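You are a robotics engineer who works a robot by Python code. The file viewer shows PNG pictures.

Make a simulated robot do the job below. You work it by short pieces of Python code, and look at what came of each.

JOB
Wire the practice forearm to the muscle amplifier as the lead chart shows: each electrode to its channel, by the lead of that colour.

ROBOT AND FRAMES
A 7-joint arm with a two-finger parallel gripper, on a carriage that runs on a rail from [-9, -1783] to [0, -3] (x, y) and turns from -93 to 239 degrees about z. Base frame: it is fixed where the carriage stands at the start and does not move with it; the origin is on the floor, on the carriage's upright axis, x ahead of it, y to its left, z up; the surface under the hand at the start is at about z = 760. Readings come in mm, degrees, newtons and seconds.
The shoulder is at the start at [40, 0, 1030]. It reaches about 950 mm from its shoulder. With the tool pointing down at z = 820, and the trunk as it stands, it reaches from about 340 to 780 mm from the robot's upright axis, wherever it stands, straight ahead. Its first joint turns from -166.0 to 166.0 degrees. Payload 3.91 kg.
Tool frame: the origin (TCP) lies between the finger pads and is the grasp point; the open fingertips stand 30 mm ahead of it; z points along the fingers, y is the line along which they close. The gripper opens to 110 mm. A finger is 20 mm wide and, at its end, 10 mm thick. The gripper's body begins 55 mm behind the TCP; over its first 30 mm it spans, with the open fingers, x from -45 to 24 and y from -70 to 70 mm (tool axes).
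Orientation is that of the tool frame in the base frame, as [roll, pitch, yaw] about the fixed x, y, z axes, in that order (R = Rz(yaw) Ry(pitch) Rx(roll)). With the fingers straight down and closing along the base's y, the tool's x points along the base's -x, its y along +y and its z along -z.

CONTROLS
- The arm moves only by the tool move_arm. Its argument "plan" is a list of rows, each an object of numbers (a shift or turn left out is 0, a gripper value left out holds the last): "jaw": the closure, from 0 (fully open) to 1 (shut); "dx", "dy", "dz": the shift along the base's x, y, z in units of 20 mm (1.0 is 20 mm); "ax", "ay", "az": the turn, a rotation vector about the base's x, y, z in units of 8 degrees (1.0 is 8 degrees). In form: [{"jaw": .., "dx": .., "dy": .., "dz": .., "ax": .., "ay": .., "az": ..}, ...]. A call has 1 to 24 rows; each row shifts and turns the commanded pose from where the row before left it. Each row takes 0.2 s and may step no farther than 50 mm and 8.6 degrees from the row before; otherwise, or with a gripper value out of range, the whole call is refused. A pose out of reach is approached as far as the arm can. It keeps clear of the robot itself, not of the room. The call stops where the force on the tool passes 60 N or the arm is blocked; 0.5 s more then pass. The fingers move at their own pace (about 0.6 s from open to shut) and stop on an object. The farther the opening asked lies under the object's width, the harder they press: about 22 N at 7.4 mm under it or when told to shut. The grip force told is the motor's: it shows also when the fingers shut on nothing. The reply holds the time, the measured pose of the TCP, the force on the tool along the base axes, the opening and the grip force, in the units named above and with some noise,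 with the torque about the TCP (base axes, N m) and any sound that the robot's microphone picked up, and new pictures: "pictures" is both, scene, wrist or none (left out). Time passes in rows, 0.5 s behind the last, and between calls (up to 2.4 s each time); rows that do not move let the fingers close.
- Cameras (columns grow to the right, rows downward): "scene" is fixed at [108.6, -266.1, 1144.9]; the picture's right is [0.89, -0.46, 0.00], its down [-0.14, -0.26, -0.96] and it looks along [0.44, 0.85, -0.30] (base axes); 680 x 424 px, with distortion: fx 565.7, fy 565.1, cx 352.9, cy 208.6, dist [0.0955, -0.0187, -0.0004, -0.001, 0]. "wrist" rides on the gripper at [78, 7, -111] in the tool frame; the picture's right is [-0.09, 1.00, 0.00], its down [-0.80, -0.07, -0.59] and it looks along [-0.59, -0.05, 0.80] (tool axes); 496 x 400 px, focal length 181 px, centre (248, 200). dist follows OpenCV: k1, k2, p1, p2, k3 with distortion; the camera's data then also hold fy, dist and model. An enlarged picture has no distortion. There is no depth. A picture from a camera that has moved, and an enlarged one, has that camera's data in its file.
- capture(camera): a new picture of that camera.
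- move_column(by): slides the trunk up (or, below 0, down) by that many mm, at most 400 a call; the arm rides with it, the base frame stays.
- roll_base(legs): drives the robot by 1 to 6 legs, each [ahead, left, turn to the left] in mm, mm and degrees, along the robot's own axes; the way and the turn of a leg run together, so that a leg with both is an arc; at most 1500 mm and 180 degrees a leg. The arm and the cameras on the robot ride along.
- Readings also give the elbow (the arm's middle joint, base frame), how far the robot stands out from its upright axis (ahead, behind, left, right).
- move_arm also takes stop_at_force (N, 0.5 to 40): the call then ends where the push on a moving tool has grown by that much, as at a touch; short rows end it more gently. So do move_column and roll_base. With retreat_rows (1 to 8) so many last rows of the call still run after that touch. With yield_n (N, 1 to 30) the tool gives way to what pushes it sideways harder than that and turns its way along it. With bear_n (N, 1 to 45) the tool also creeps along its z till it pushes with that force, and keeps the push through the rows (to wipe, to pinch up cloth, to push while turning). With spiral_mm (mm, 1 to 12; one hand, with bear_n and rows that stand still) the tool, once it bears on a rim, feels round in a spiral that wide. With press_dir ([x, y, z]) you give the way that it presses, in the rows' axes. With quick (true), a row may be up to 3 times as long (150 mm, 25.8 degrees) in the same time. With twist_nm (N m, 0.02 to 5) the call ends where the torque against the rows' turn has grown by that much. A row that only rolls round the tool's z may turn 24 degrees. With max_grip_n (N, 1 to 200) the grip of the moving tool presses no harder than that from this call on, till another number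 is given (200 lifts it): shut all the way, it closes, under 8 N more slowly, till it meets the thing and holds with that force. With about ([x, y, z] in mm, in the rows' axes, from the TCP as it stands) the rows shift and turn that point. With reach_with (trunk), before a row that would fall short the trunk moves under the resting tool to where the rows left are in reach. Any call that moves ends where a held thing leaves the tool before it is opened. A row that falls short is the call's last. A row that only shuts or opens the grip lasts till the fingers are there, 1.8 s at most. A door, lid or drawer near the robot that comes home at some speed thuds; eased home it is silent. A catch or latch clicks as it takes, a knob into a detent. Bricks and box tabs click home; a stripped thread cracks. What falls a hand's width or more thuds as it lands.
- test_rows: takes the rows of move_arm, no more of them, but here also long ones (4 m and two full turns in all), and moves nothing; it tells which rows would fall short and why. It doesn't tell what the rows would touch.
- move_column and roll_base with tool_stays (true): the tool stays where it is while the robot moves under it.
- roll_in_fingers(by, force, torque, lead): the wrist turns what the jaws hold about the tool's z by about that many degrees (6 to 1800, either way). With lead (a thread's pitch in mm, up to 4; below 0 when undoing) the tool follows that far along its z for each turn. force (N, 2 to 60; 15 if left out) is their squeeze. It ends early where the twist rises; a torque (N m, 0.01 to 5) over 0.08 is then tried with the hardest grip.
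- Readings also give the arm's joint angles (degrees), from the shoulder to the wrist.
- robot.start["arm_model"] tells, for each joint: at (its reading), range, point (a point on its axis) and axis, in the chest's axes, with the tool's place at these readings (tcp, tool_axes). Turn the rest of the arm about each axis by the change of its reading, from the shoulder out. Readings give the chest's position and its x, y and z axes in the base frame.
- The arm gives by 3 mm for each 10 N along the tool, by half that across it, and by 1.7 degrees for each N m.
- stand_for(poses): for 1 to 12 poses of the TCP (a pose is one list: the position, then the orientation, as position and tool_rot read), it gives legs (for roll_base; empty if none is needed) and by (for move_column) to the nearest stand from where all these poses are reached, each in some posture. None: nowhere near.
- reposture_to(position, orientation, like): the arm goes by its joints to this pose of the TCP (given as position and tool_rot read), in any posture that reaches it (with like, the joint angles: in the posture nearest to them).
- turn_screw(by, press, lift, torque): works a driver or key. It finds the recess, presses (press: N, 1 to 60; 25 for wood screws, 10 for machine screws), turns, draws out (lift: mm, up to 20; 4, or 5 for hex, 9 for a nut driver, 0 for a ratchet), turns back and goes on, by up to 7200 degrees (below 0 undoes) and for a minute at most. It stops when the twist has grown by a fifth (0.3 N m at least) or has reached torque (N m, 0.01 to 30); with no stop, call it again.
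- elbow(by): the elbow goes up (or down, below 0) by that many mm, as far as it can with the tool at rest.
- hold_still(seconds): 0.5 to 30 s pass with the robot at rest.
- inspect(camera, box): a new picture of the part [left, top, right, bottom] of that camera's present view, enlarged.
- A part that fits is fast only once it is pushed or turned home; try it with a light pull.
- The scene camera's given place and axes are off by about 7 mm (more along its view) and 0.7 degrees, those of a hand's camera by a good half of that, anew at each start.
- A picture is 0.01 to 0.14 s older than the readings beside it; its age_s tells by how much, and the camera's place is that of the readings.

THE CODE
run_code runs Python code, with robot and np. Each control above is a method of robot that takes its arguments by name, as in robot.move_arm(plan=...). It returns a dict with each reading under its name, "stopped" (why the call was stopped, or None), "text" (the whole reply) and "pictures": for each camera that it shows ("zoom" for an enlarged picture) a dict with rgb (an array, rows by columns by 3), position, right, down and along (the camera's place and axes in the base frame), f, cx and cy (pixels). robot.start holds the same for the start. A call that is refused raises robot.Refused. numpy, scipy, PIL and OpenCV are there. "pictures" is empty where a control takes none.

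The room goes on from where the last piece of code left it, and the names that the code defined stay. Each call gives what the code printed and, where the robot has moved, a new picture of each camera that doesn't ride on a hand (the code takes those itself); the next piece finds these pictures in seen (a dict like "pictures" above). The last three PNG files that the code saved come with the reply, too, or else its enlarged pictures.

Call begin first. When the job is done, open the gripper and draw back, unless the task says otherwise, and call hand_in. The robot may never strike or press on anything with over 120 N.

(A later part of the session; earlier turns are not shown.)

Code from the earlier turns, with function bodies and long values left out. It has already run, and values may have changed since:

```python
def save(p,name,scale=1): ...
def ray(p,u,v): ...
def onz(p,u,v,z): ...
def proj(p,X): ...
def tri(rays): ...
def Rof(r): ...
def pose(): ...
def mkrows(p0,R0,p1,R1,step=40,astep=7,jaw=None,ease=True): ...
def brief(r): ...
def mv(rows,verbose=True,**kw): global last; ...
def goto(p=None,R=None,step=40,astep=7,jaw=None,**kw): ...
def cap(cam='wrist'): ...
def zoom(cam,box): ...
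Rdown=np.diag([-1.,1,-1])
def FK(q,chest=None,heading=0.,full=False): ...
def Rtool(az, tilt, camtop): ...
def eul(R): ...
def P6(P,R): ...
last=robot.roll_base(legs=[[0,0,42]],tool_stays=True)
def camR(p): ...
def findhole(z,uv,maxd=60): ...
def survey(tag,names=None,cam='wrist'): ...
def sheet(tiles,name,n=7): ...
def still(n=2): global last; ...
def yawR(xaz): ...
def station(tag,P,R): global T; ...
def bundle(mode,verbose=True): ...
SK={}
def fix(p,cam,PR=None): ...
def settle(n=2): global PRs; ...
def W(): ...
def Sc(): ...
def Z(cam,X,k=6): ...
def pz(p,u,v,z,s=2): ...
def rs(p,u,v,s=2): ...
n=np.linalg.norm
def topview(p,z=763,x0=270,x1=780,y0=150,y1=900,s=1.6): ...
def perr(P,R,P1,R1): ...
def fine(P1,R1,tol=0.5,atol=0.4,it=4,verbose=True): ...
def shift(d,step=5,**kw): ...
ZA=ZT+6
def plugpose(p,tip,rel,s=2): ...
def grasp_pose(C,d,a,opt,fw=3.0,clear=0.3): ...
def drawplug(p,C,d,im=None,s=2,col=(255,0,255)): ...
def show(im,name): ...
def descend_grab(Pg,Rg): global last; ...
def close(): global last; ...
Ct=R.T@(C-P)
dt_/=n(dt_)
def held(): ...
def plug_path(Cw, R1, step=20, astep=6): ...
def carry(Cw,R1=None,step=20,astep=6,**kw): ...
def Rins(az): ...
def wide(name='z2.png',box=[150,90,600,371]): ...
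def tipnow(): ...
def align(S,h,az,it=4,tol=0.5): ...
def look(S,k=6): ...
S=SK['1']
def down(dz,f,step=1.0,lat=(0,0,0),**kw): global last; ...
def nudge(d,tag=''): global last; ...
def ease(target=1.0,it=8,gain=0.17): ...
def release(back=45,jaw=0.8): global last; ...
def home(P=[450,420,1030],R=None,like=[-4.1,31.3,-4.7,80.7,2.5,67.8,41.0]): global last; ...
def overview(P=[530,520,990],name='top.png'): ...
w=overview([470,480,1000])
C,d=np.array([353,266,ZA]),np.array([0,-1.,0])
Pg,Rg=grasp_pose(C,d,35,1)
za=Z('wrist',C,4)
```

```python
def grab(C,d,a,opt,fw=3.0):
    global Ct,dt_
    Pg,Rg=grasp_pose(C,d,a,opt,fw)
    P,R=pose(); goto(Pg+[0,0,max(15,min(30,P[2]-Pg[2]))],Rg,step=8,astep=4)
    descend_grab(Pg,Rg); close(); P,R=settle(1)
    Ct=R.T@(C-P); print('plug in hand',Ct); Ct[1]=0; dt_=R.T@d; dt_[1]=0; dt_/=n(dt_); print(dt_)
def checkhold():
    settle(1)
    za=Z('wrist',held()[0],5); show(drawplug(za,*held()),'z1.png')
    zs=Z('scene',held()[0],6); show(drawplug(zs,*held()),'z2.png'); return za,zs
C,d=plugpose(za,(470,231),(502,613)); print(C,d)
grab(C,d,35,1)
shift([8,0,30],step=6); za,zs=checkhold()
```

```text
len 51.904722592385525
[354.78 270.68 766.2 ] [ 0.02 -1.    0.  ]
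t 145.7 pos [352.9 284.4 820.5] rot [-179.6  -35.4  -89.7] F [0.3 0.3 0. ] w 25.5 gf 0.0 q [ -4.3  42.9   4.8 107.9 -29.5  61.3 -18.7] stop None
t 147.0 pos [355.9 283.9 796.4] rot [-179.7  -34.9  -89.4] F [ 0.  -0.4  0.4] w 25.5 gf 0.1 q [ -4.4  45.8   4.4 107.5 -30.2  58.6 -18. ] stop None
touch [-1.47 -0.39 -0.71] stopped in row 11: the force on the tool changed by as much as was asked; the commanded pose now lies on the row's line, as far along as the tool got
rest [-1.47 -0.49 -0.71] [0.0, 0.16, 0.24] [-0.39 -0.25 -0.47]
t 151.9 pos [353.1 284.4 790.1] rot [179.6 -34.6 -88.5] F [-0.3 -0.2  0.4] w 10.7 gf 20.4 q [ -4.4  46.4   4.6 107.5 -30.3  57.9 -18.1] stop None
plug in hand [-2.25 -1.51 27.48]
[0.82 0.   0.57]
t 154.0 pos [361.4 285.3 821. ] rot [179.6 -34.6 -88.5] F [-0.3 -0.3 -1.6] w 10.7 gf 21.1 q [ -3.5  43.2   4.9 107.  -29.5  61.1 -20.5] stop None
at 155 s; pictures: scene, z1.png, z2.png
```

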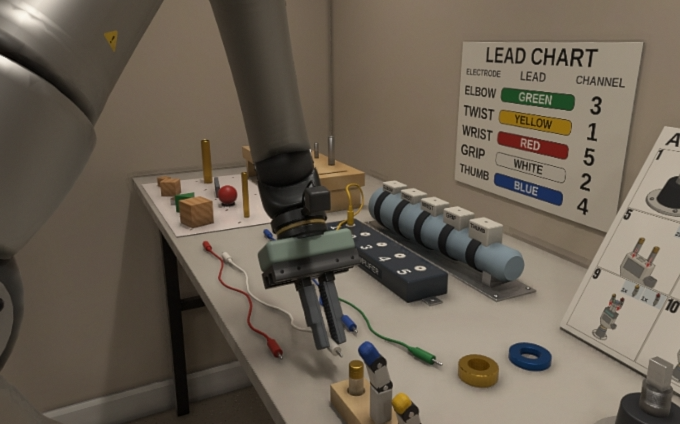

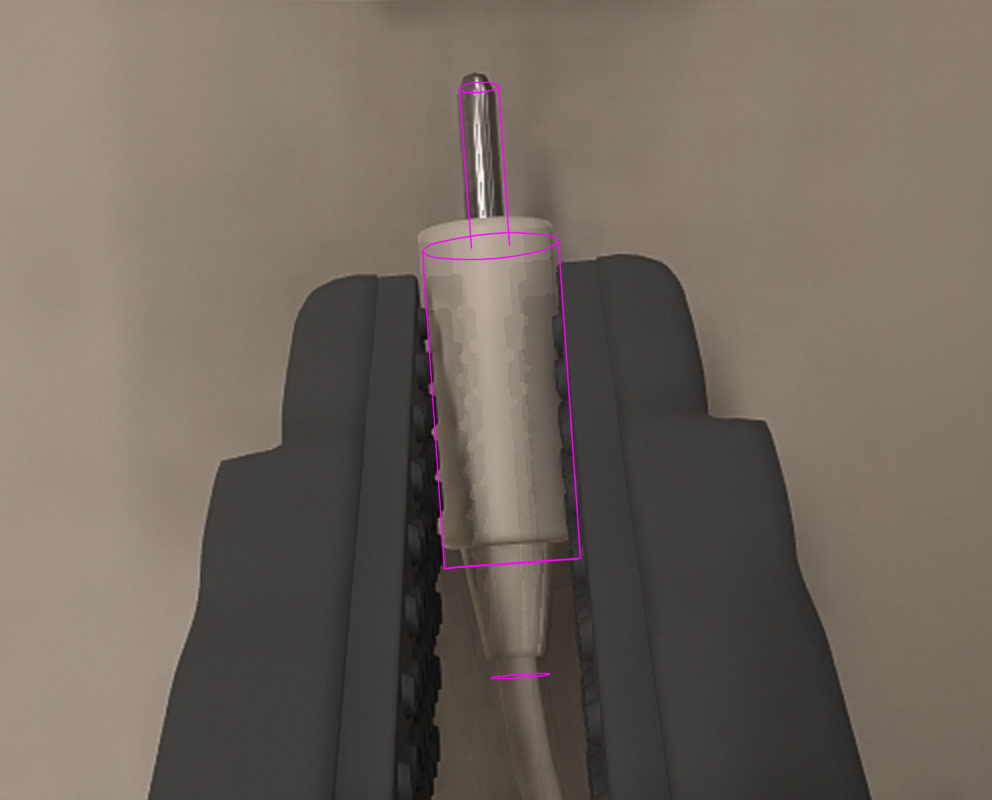

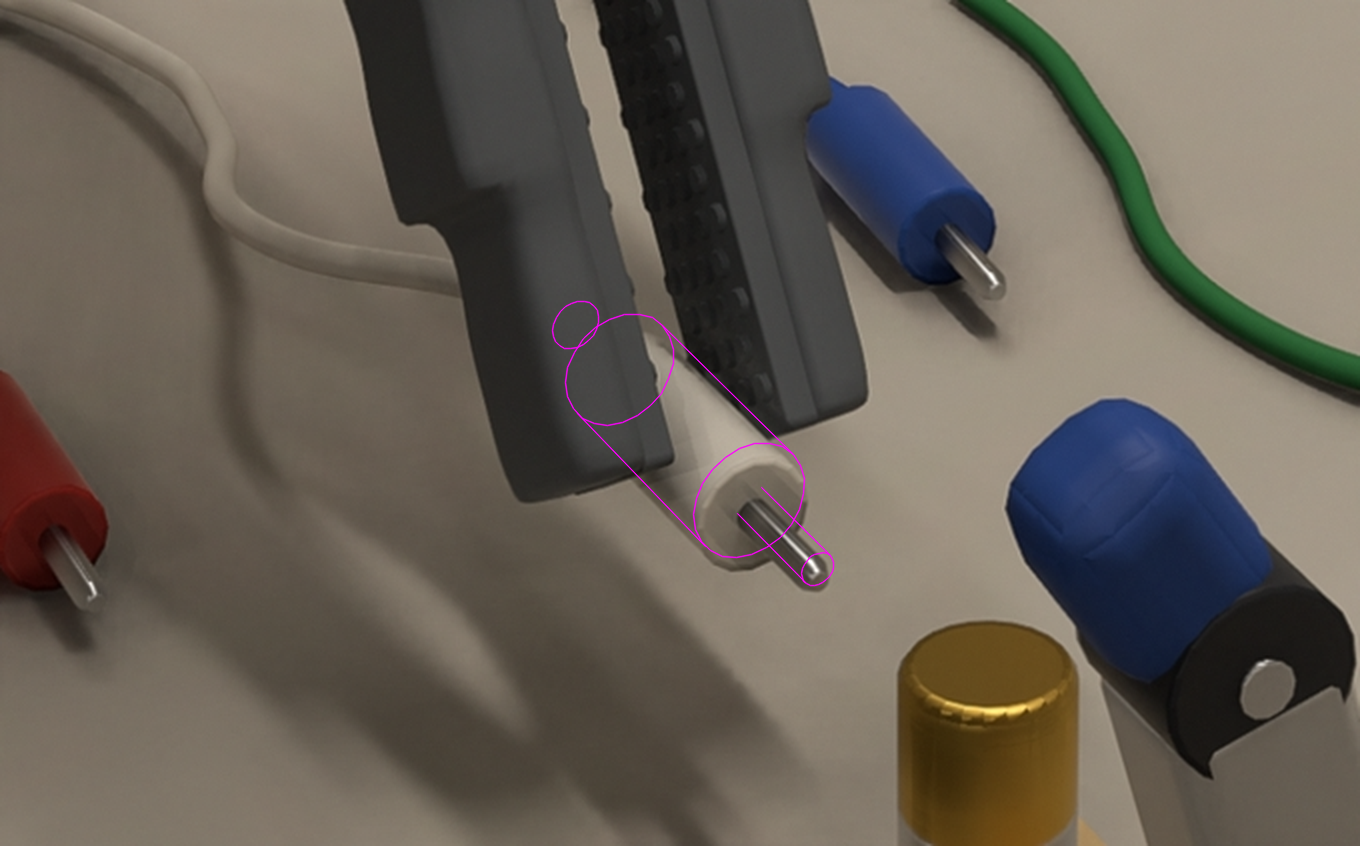

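```python
Ct=Ct+1.2*dt_-0.3*np.array([0.574,0,-0.819])
carry([400,280,870],None,step=15)
carry([480,300,900],Rtool(32,0,False),step=15); print(last['elbow'])
carry([530,340,925],Rins(32),step=15); print(last['elbow'])
settle(1); zs=wide(); w=W(); save(w,'wa.png',2)
```

```text
t 156.4 pos [401.2 293.9 893.3] rot [179.6 -34.6 -88.5] F [ 0.9 -0.7  0.4] w 10.7 gf 20.7 q [ -1.   38.3   5.1 100.  -28.   70.9 -28.1] stop None
t 159.6 pos [476.1 300.9 928.2] rot [-180.    -0.2 -148.4] F [ 0.2  0.6 -0.9] w 10.7 gf 20.3 q [10.3 30.6  0.7 99.8 -0.5 49.7  0.3] stop None
[222.5, 143.8, 1340.3]
t 162.2 pos [510.7 325.1 939.7] rot [-179.8   55.6 -147.8] F [ 0.2 -0.3 -0.6] w 10.7 gf 20.7 q [  8.9  25.4  -0.5 127.2  -0.4 -28.1   0.3] stop None
[196.1, 133.3, 1357.8]
at 163 s; pictures: scene, z2.png, wa.png
```

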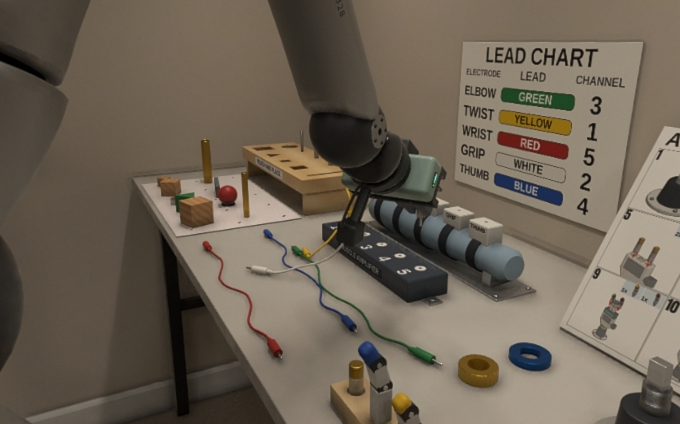

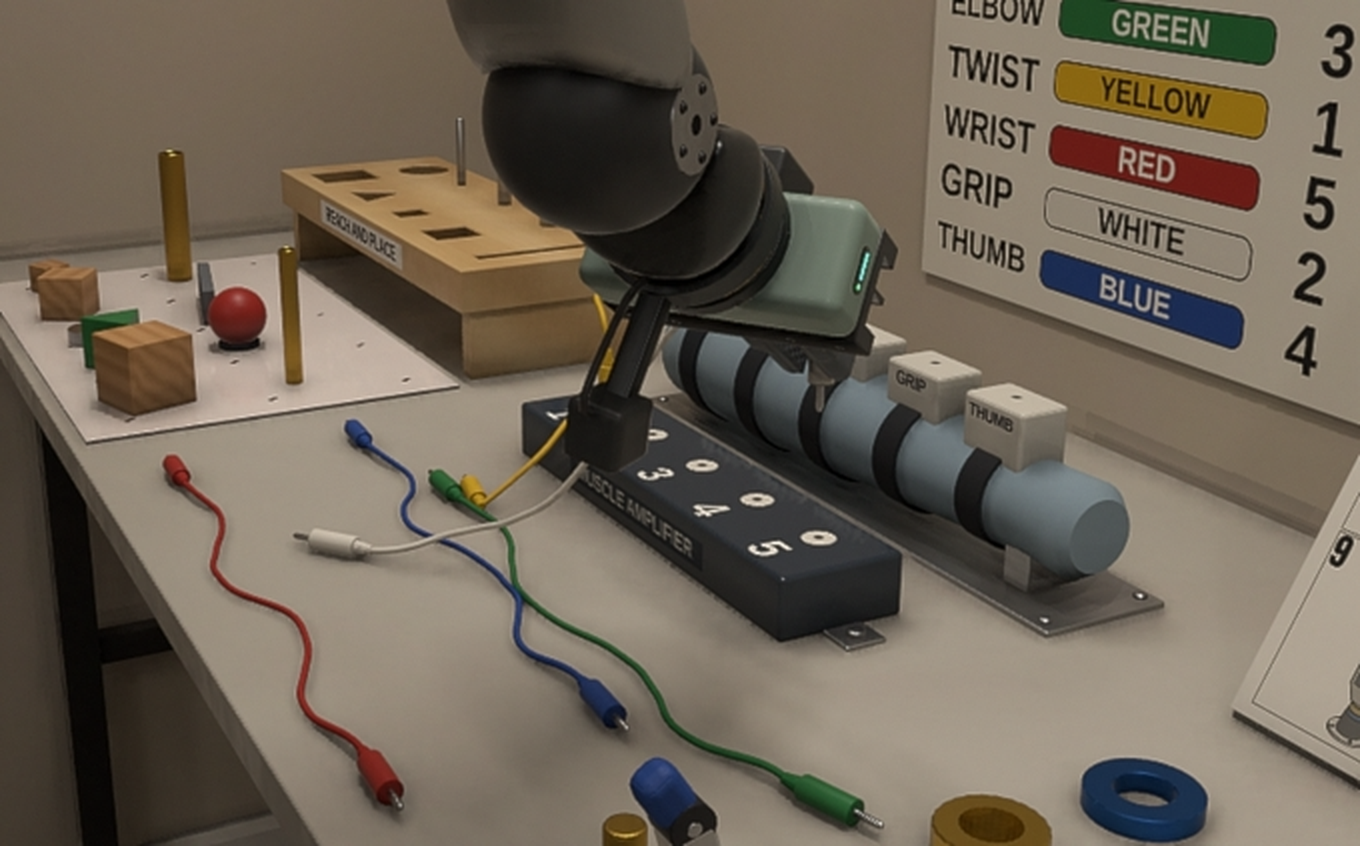

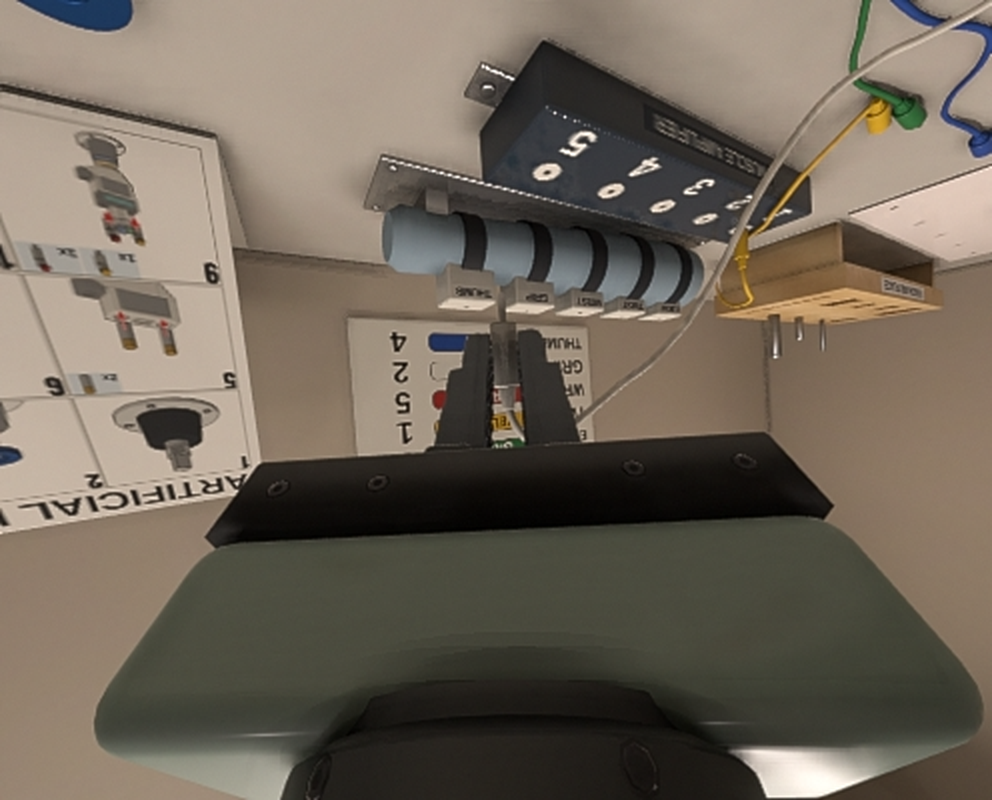

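```python
S=SK['2']
carry([590,470,930],Rins(39),step=15)
carry([590,580,920],Rins(45),step=15); settle(1); zs=wide('z1.png')
carry([589,582,870],Rins(46),step=10); settle(1); zs=wide(); w=W(); save(w,'wa.png',2)
```

```text
t 165.1 pos [571.2 456.1 946.1] rot [-179.8   55.5 -141.1] F [-0.5 -0.3 -1.4] w 10.7 gf 20.9 q [  3.7  37.    1.  102.5   0.6 -15.2  -1.3] stop None
t 167.9 pos [572.1 561.6 935.3] rot [ 179.7   55.7 -135. ] F [-0.3 -0.5  0.2] w 10.7 gf 21.1 q [-2.  46.4  1.8 85.9  1.  -8.  -2.4] stop None
t 170.0 pos [572.  566.  883.1] rot [-179.9   55.2 -134.2] F [-0.3  0.5 -0.8] w 10.7 gf 20.4 q [ -2.   51.7   2.1  85.    0.6 -11.8  -2.6] stop None
at 171 s; pictures: scene, z1.png, z2.png, wa.png
```

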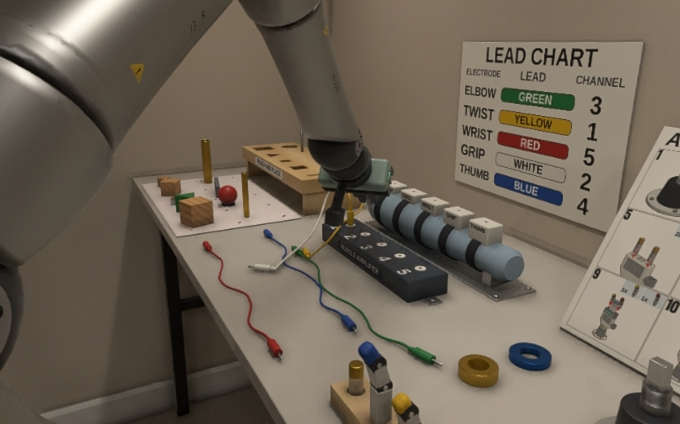

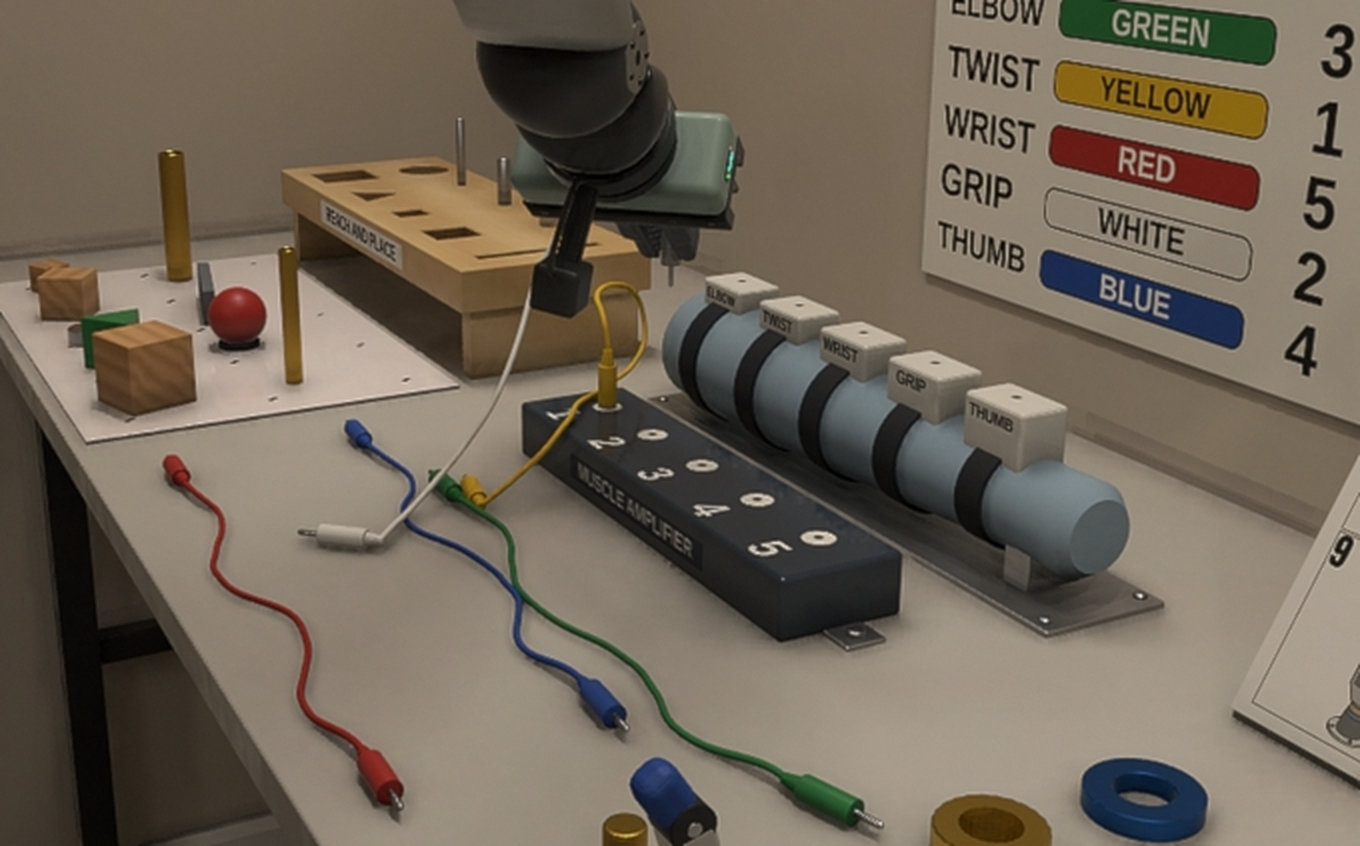

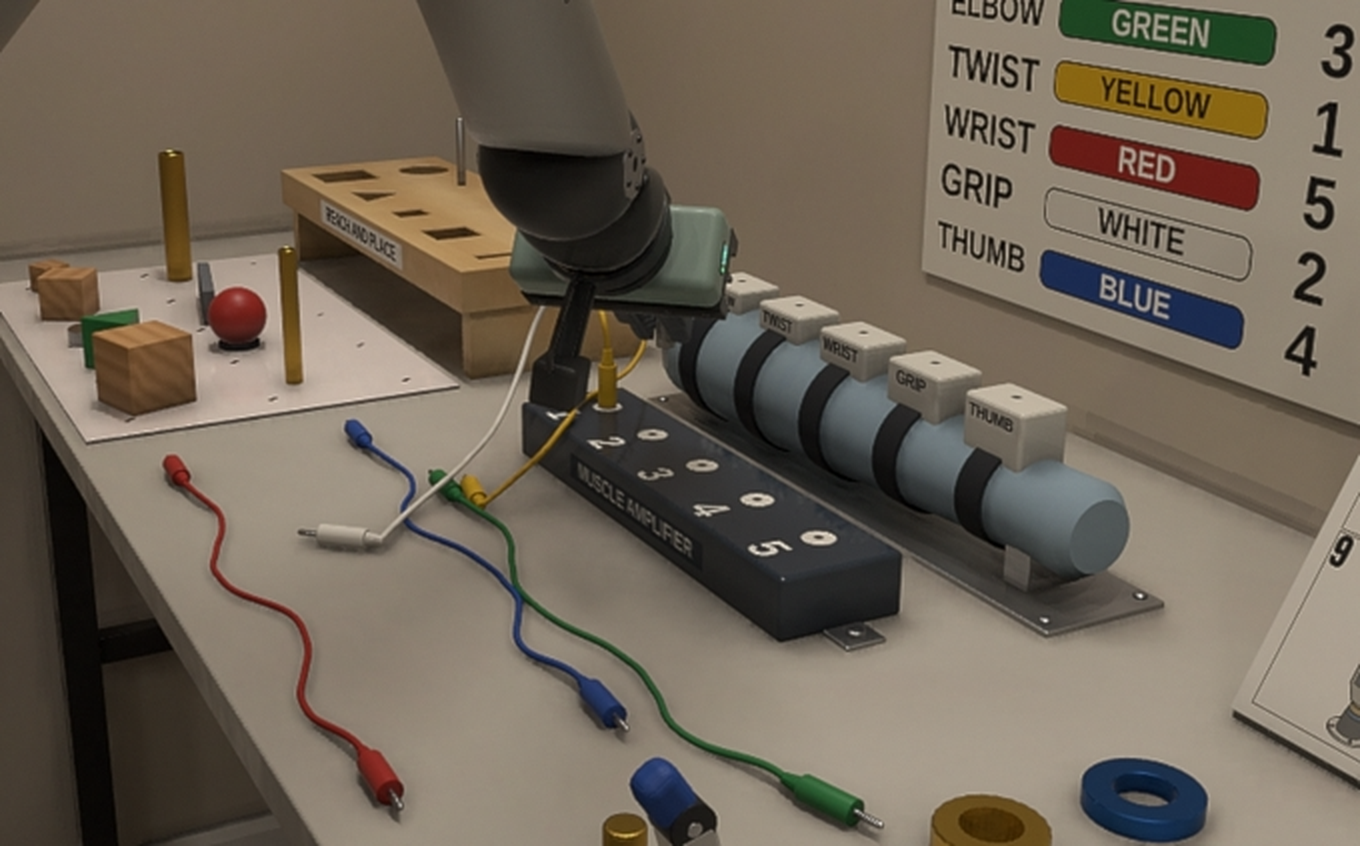

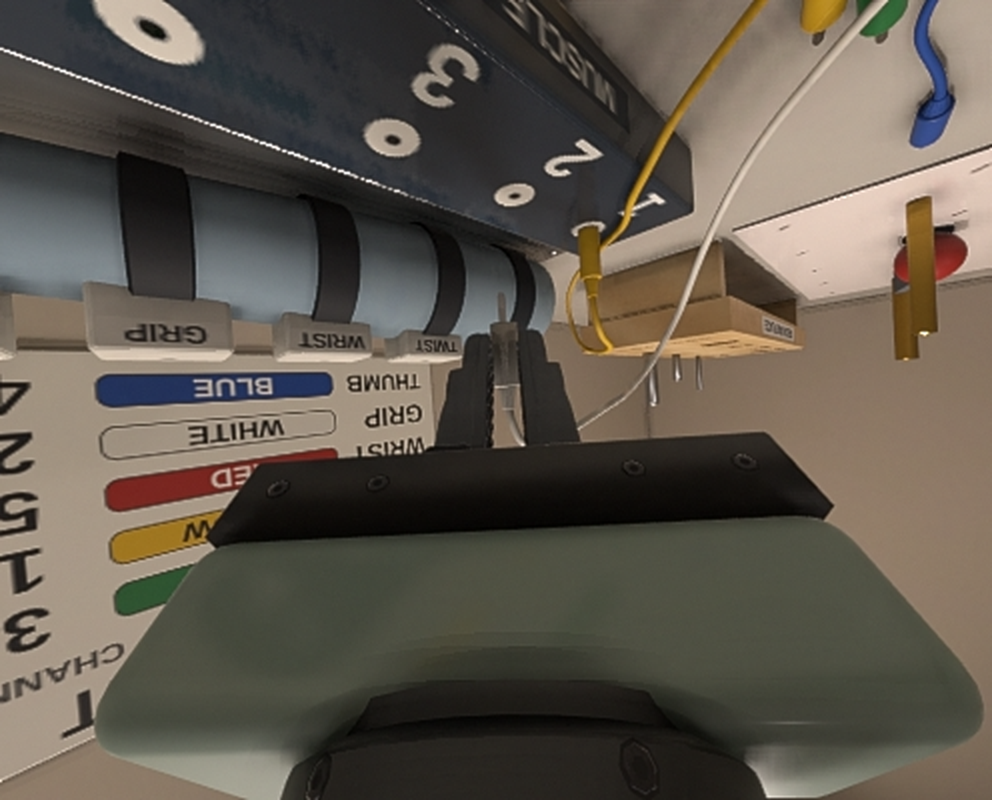

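```python
carry(S+[0,0,34],Rins(45),step=6,stop_at_force=6)
align(S,3.5,45,it=3); zw,zs=look(S); wide('z3.png')
```

```text
t 172.7 pos [568.5 577.  846.1] rot [-179.9   55.3 -134.7] F [ 0.3 -1.  -0.4] w 10.7 gf 20.4 q [ -4.2  56.4   0.3  82.5   2.5 -14.1  -2.4] stop None
align 3 err [-0.05  0.71  1.27] lean 0.23 F [ 0.04 -0.18  0.01] q [ -3.9  57.    0.6  82.6   2.3 -15.2  -2.3]
at 177 s; pictures: scene, z1.png, z2.png, z3.png
```

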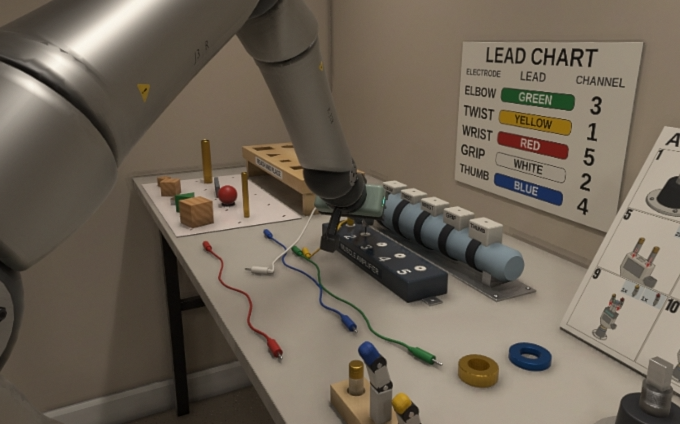

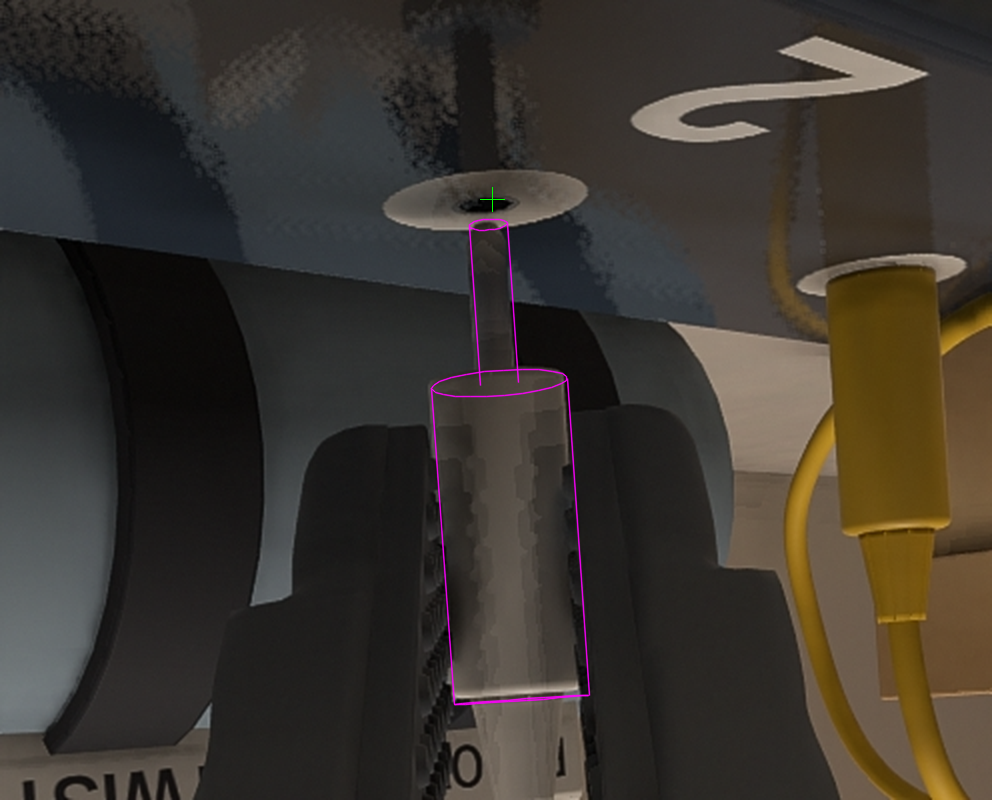

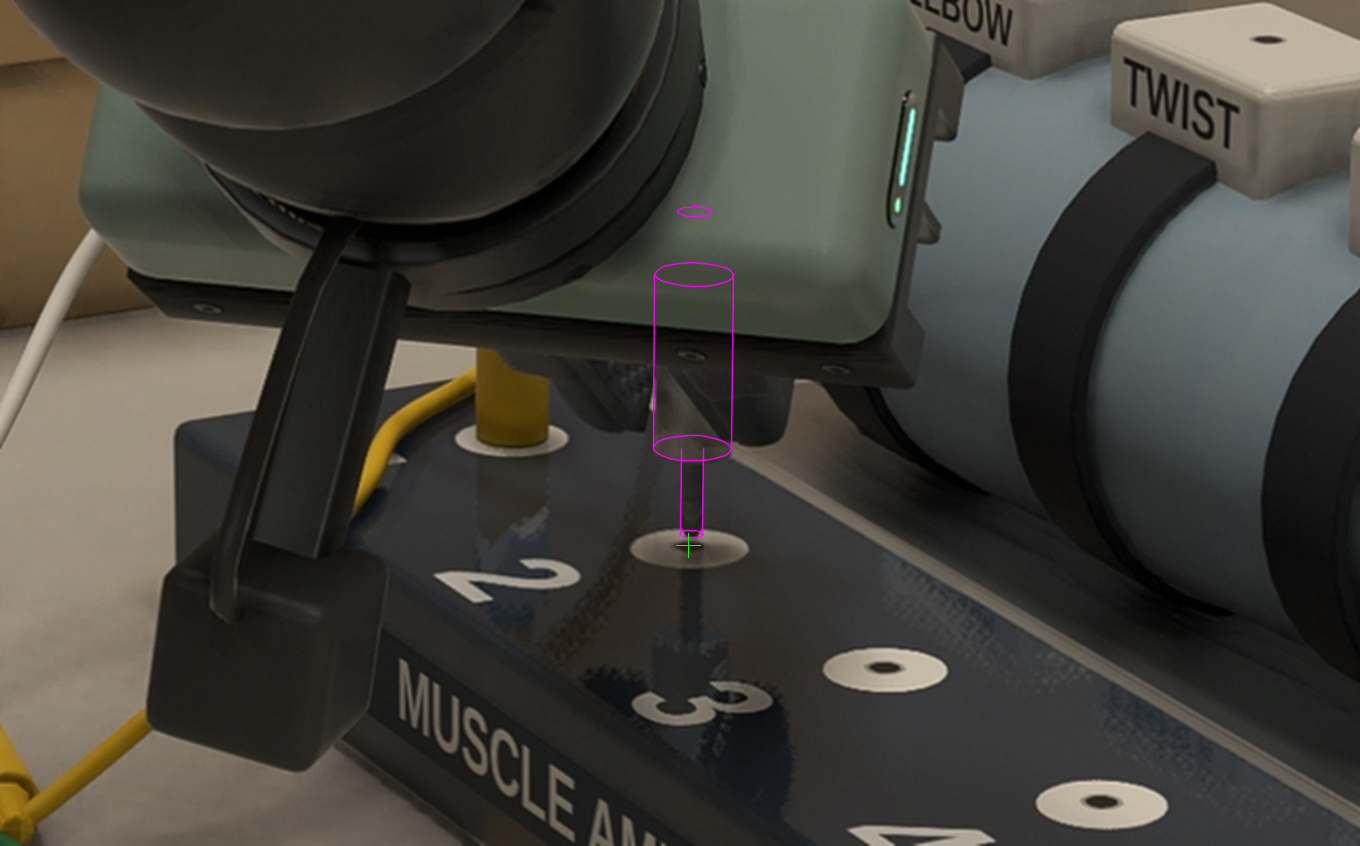

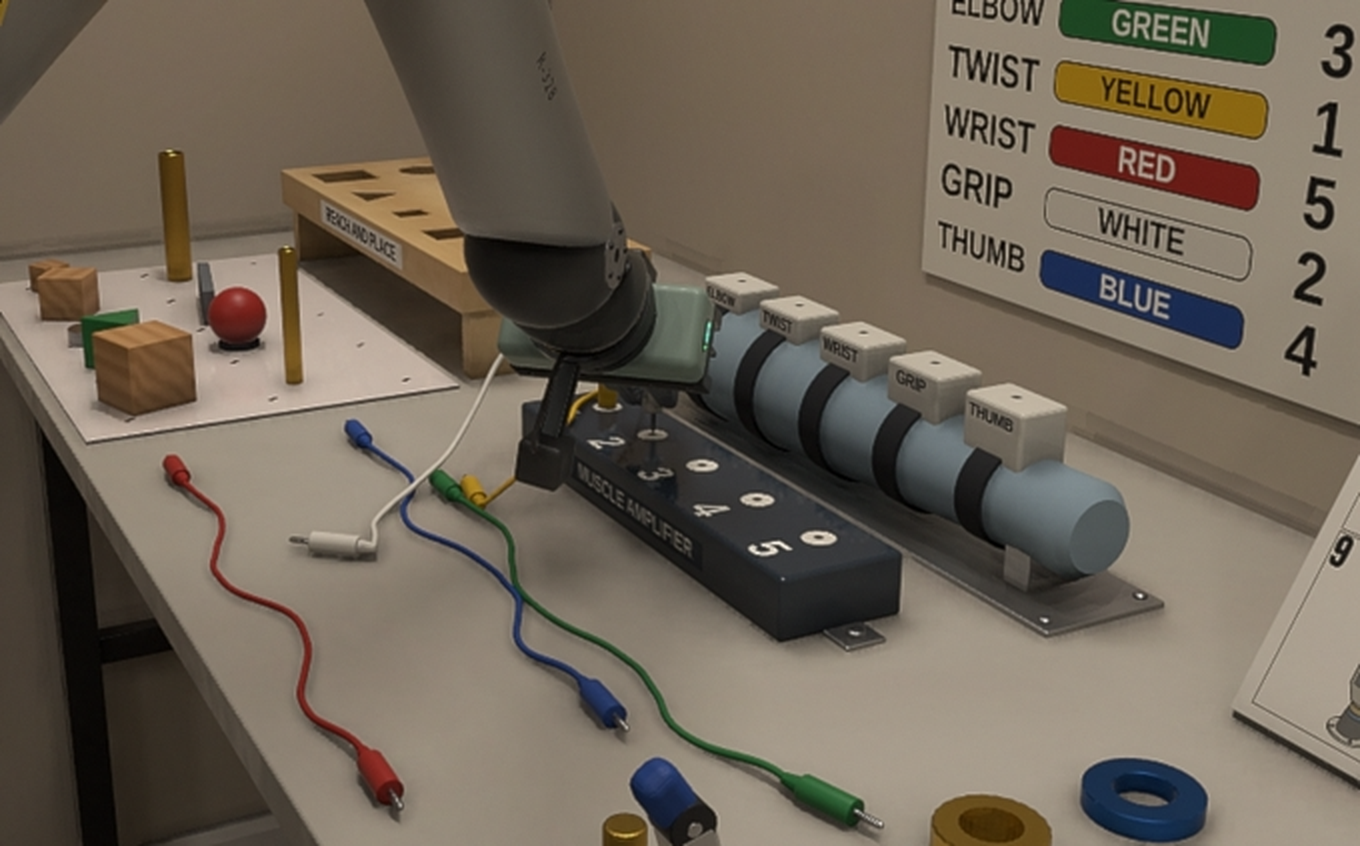

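```python
def push_in():
    down(7,4)
    if (tipnow()-S)[2]>-2.0: print('NOT IN'); return False
    for i in range(8):
        F=np.array(last['mean force'])
        down(3,10,lat=np.r_[np.clip(F[:2]*0.15,-0.6,0.6),0])
        if last['mean force'][2]>12 or (tipnow()-S)[2]<-16.5: break
    return True
push_in(); zw,zs=look(S)
```

```text
down: tip-S [ 0.58 -0.63 -2.84] F [-1.4 -0.3  2.1] [-1.14  0.63  2.79] T [0.02, 0.01, -0.01] w 10.7 stop  []
down: tip-S [ 0.75 -0.11 -6.22] F [-1.   0.3  1.2] [-2.34  0.47  2.06] T [0.03, 0.02, 0.04] w 10.7 stop  []
down: tip-S [ 0.9   0.86 -6.6 ] F [-1.9  0.2  4.8] [-1.21  0.13  5.35] T [0.08, -0.02, 0.02] w 10.7 stop  []
down: tip-S [ 0.59  0.48 -9.17] F [-2.8 -0.5  9.1] [-1.87 -0.81  8.9 ] T [0.11, -0.13, 0.03] w 10.7 stop  []
down: tip-S [  0.69   0.88 -13.17] F [-1.8 -0.4  8.5] [-1.78 -0.18  8.2 ] T [0.18, -0.09, -0.02] w 10.7 stop  ['heard: snap']
down: tip-S [  1.61   0.48 -13.78] F [-2.6 -0.9 11.9] [-1.49 -0.89 12.03] T [0.17, -0.2, 0.0] w 10.7 stop  []
at 187 s; pictures: scene, z1.png, z2.png
```

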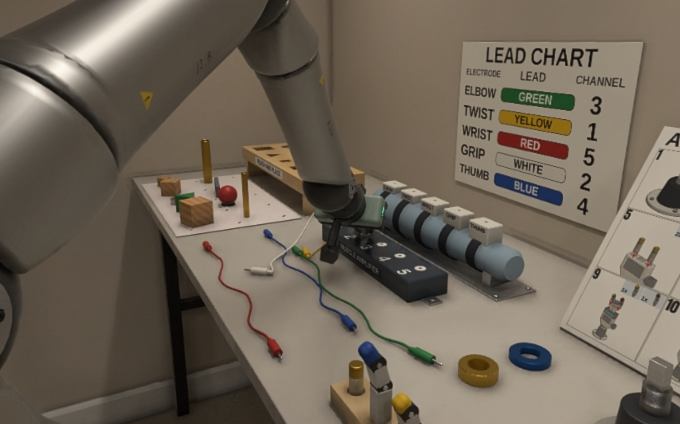

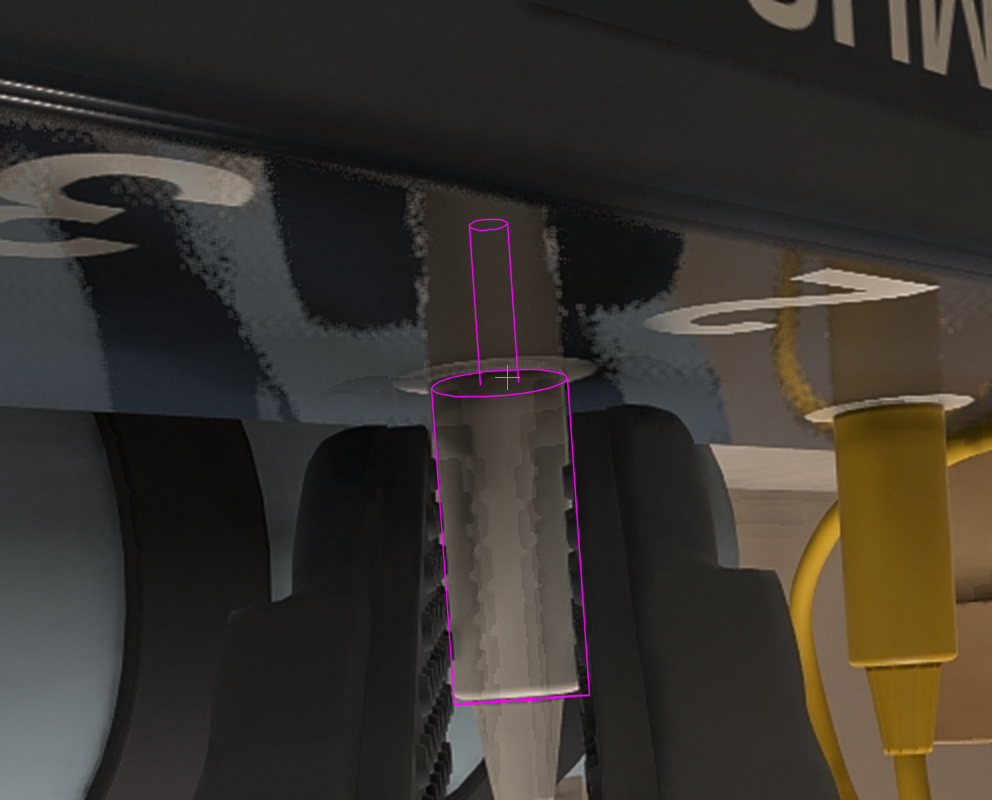

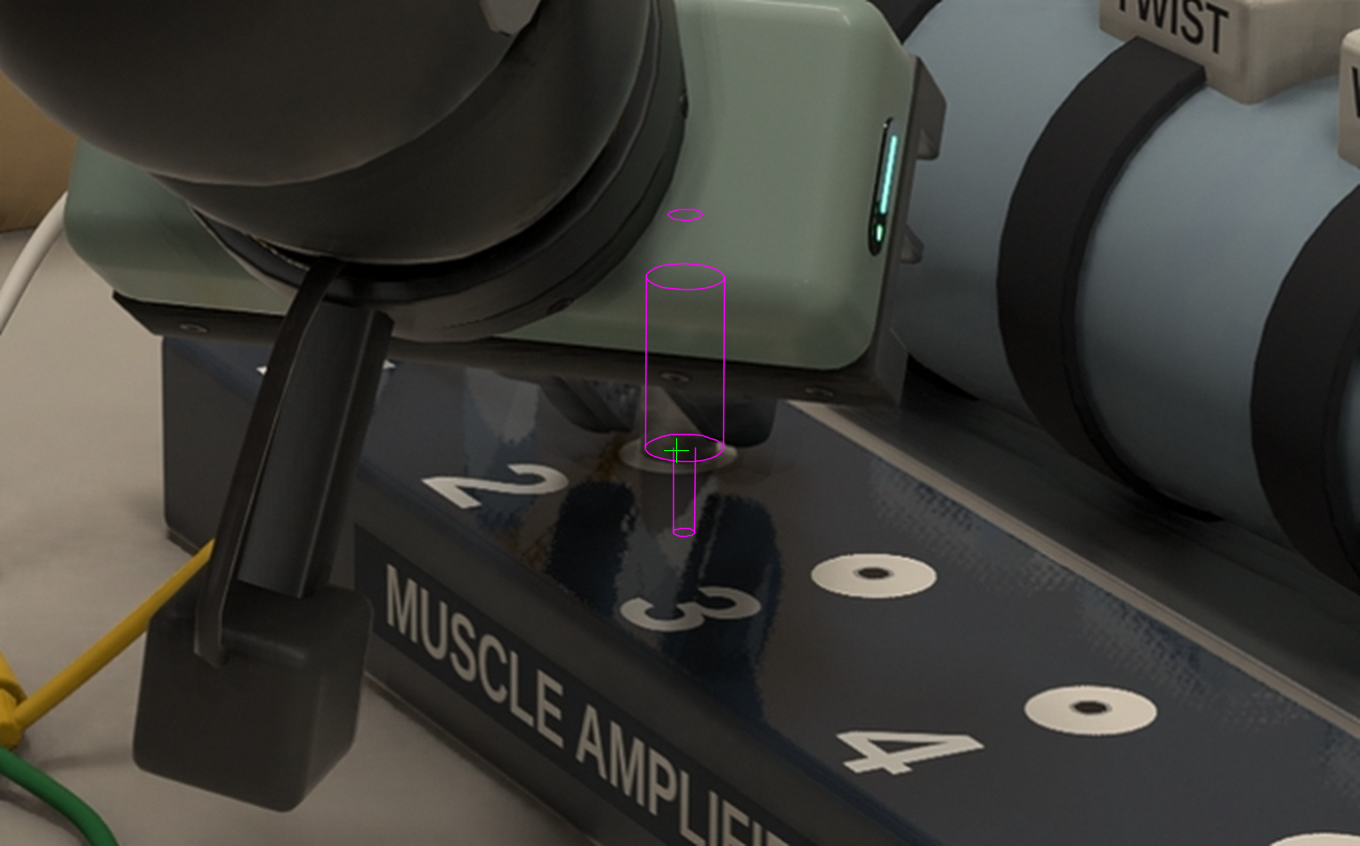

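```python
HEARD=[]
class Rb:
    def __init__(s,r): s._r=r
    def __getattr__(s,k):
        f=getattr(s._r,k)
        if not callable(f): return f
        def g(*a,**kw):
            r=f(*a,**kw)
            try:
                for l in r['text'].split('\n'):
                    if 'heard' in l: HEARD.append((r.get('time_s'),l)); print('  >>',r.get('time_s'),k,l)
            except Exception: pass
            return r
        return g
robot0=robot; robot=Rb(robot0)
down(1.5,6)
ease(-2.5); ease(1.0,it=2)
release()
shift([-30,-40,80],step=15); settle(1)
zs=wide(); 
za=Z('wrist',S+[0,25,15],4); save(za,'z1.png',2)
print(type(robot))
```

```text
down: tip-S [  1.64   0.56 -13.79] F [-1.5 -2.8 13.4] [-1.74 -1.47 13.1 ] T [0.19, -0.24, -0.01] w 10.7 stop  []
ease tip-S [  1.48   0.51 -13.79] F [ 0.52  0.27 11.  ]
ease tip-S [  1.32   0.26 -13.92] F [0.64 0.91 7.91]
ease tip-S [  1.09   0.07 -14.  ] F [ 0.31 -0.42  5.1 ]
ease tip-S [  1.15   0.01 -13.94] F [1.52 0.06 2.09]
ease tip-S [  1.1   -0.05 -13.94] F [ 2.24 -0.11  2.41]
ease tip-S [  0.97  -0.04 -13.97] F [ 0.39 -0.19  0.68]
ease tip-S [  0.97  -0.04 -13.97] F [0.43 0.21 0.02]
ease tip-S [  1.02   0.01 -13.91] F [-0.38 -1.38 -2.9 ]
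ease tip-S [  1.    -0.17 -13.95] F [-0.78 -0.58 -3.62]
ease tip-S [  0.98  -0.04 -13.87] F [-0.54 -0.57 -1.55]
t 201.6 pos [543.1 551.4 849.8] rot [ 179.7   55.5 -134.9] F [-0.2  0.1  0.4] w 21.4 gf 0.0 q [ -3.9  52.1   0.8  91.9   2.1 -19.6  -2.2] stop None
t 203.5 pos [512.7 511.6 929.4] rot [ 179.9   55.6 -135. ] F [-0.1 -0.3  0.3] w 21.4 gf 0.2 q [ -2.7  38.1   1.4 104.    1.3 -17.6  -1.9] stop None
<class 'Rb'>
at 204 s; pictures: scene, z2.png, z1.png
```

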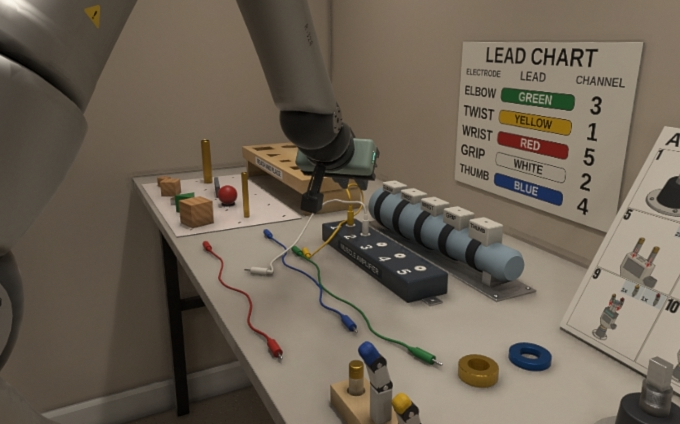

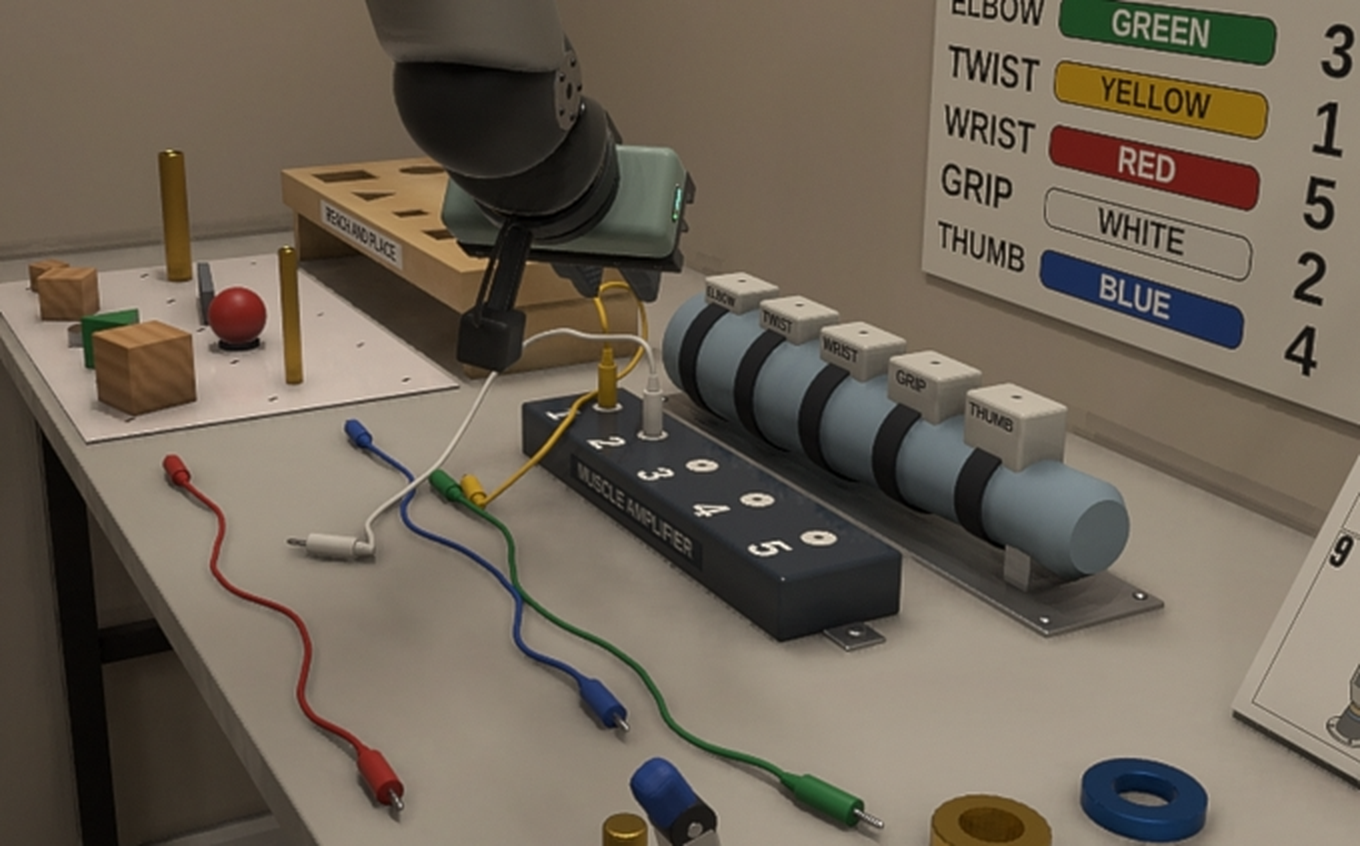

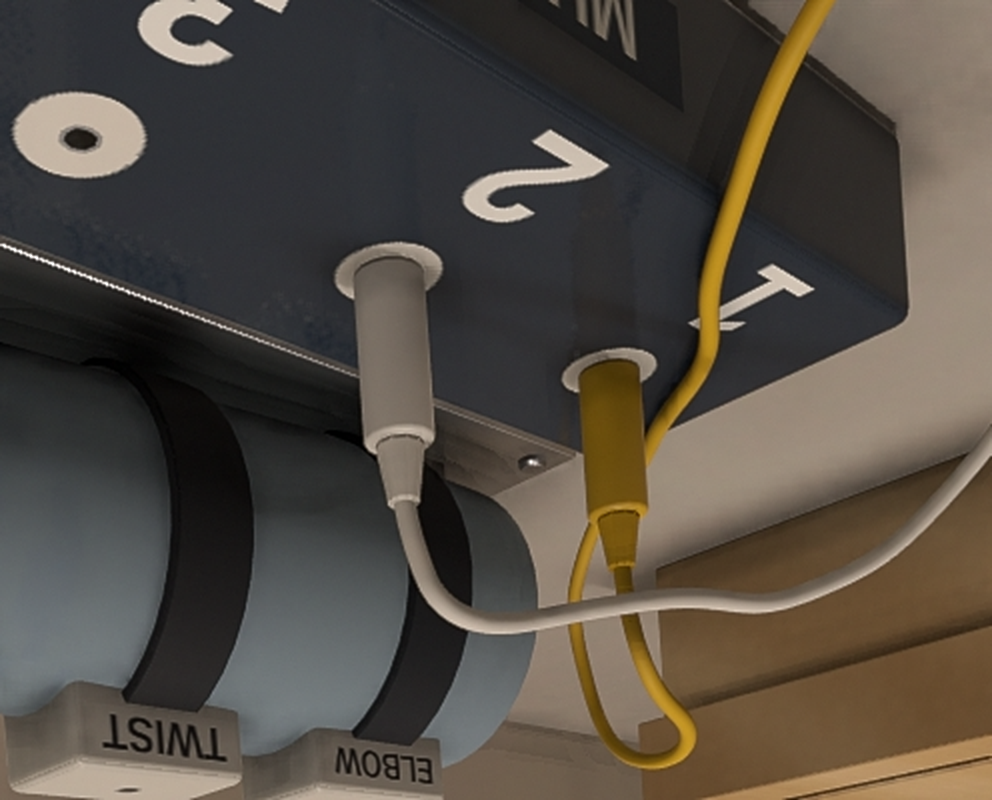

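```python
def azv(a): return np.array([np.cos(np.radians(a)),np.sin(np.radians(a)),0])
shift([-20,-30,60],step=25)
goto([460,400,1000],Rtool(41,0,False))
C,d=np.array([474,237,ZA]),azv(-75)
Pg,Rg=grasp_pose(C,d,35,1)
goto(Pg+[0,30,150],Rg,jaw=0.77); goto(Pg+[0,5,35],Rg,step=15); settle(1); print(last['elbow'])
za=Z('wrist',C,4); show(drawplug(za,C,d),'z1.png')
```

```text
t 205.0 pos [491.7 480.6 989.4] rot [ 179.8   55.5 -134.9] F [ 0.4  0.6 -0.6] w 21.4 gf 0.1 q [ -1.   27.8   2.5 110.4   0.2 -13.8  -1.4] stop None
t 207.1 pos [ 460.6  400.6 1001.2] rot [-179.8   -0.2 -139.1] F [ 0.6 -0.2 -0.4] w 21.4 gf 0.0 q [-0.3 31.8 -0.7 84.6  0.1 63.7  0.1] stop None
t 209.7 pos [470.8 280.2 940.1] rot [-179.9  -34.7  -75.1] F [-0.9 -0.1 -0.6] w 25.6 gf 0.2 q [ -0.3  36.    0.2  95.  -32.9  69.8 -45.7] stop None
t 211.7 pos [470.6 254.7 826.3] rot [179.8 -35.1 -74.7] F [-0.1  0.2  0.5] w 25.6 gf 0.0 q [  0.   45.8  -1.9  99.4 -36.6  57.  -39.1] stop None
[254.0, 224.3, 1268.8]
at 212 s; pictures: scene, z1.png
```

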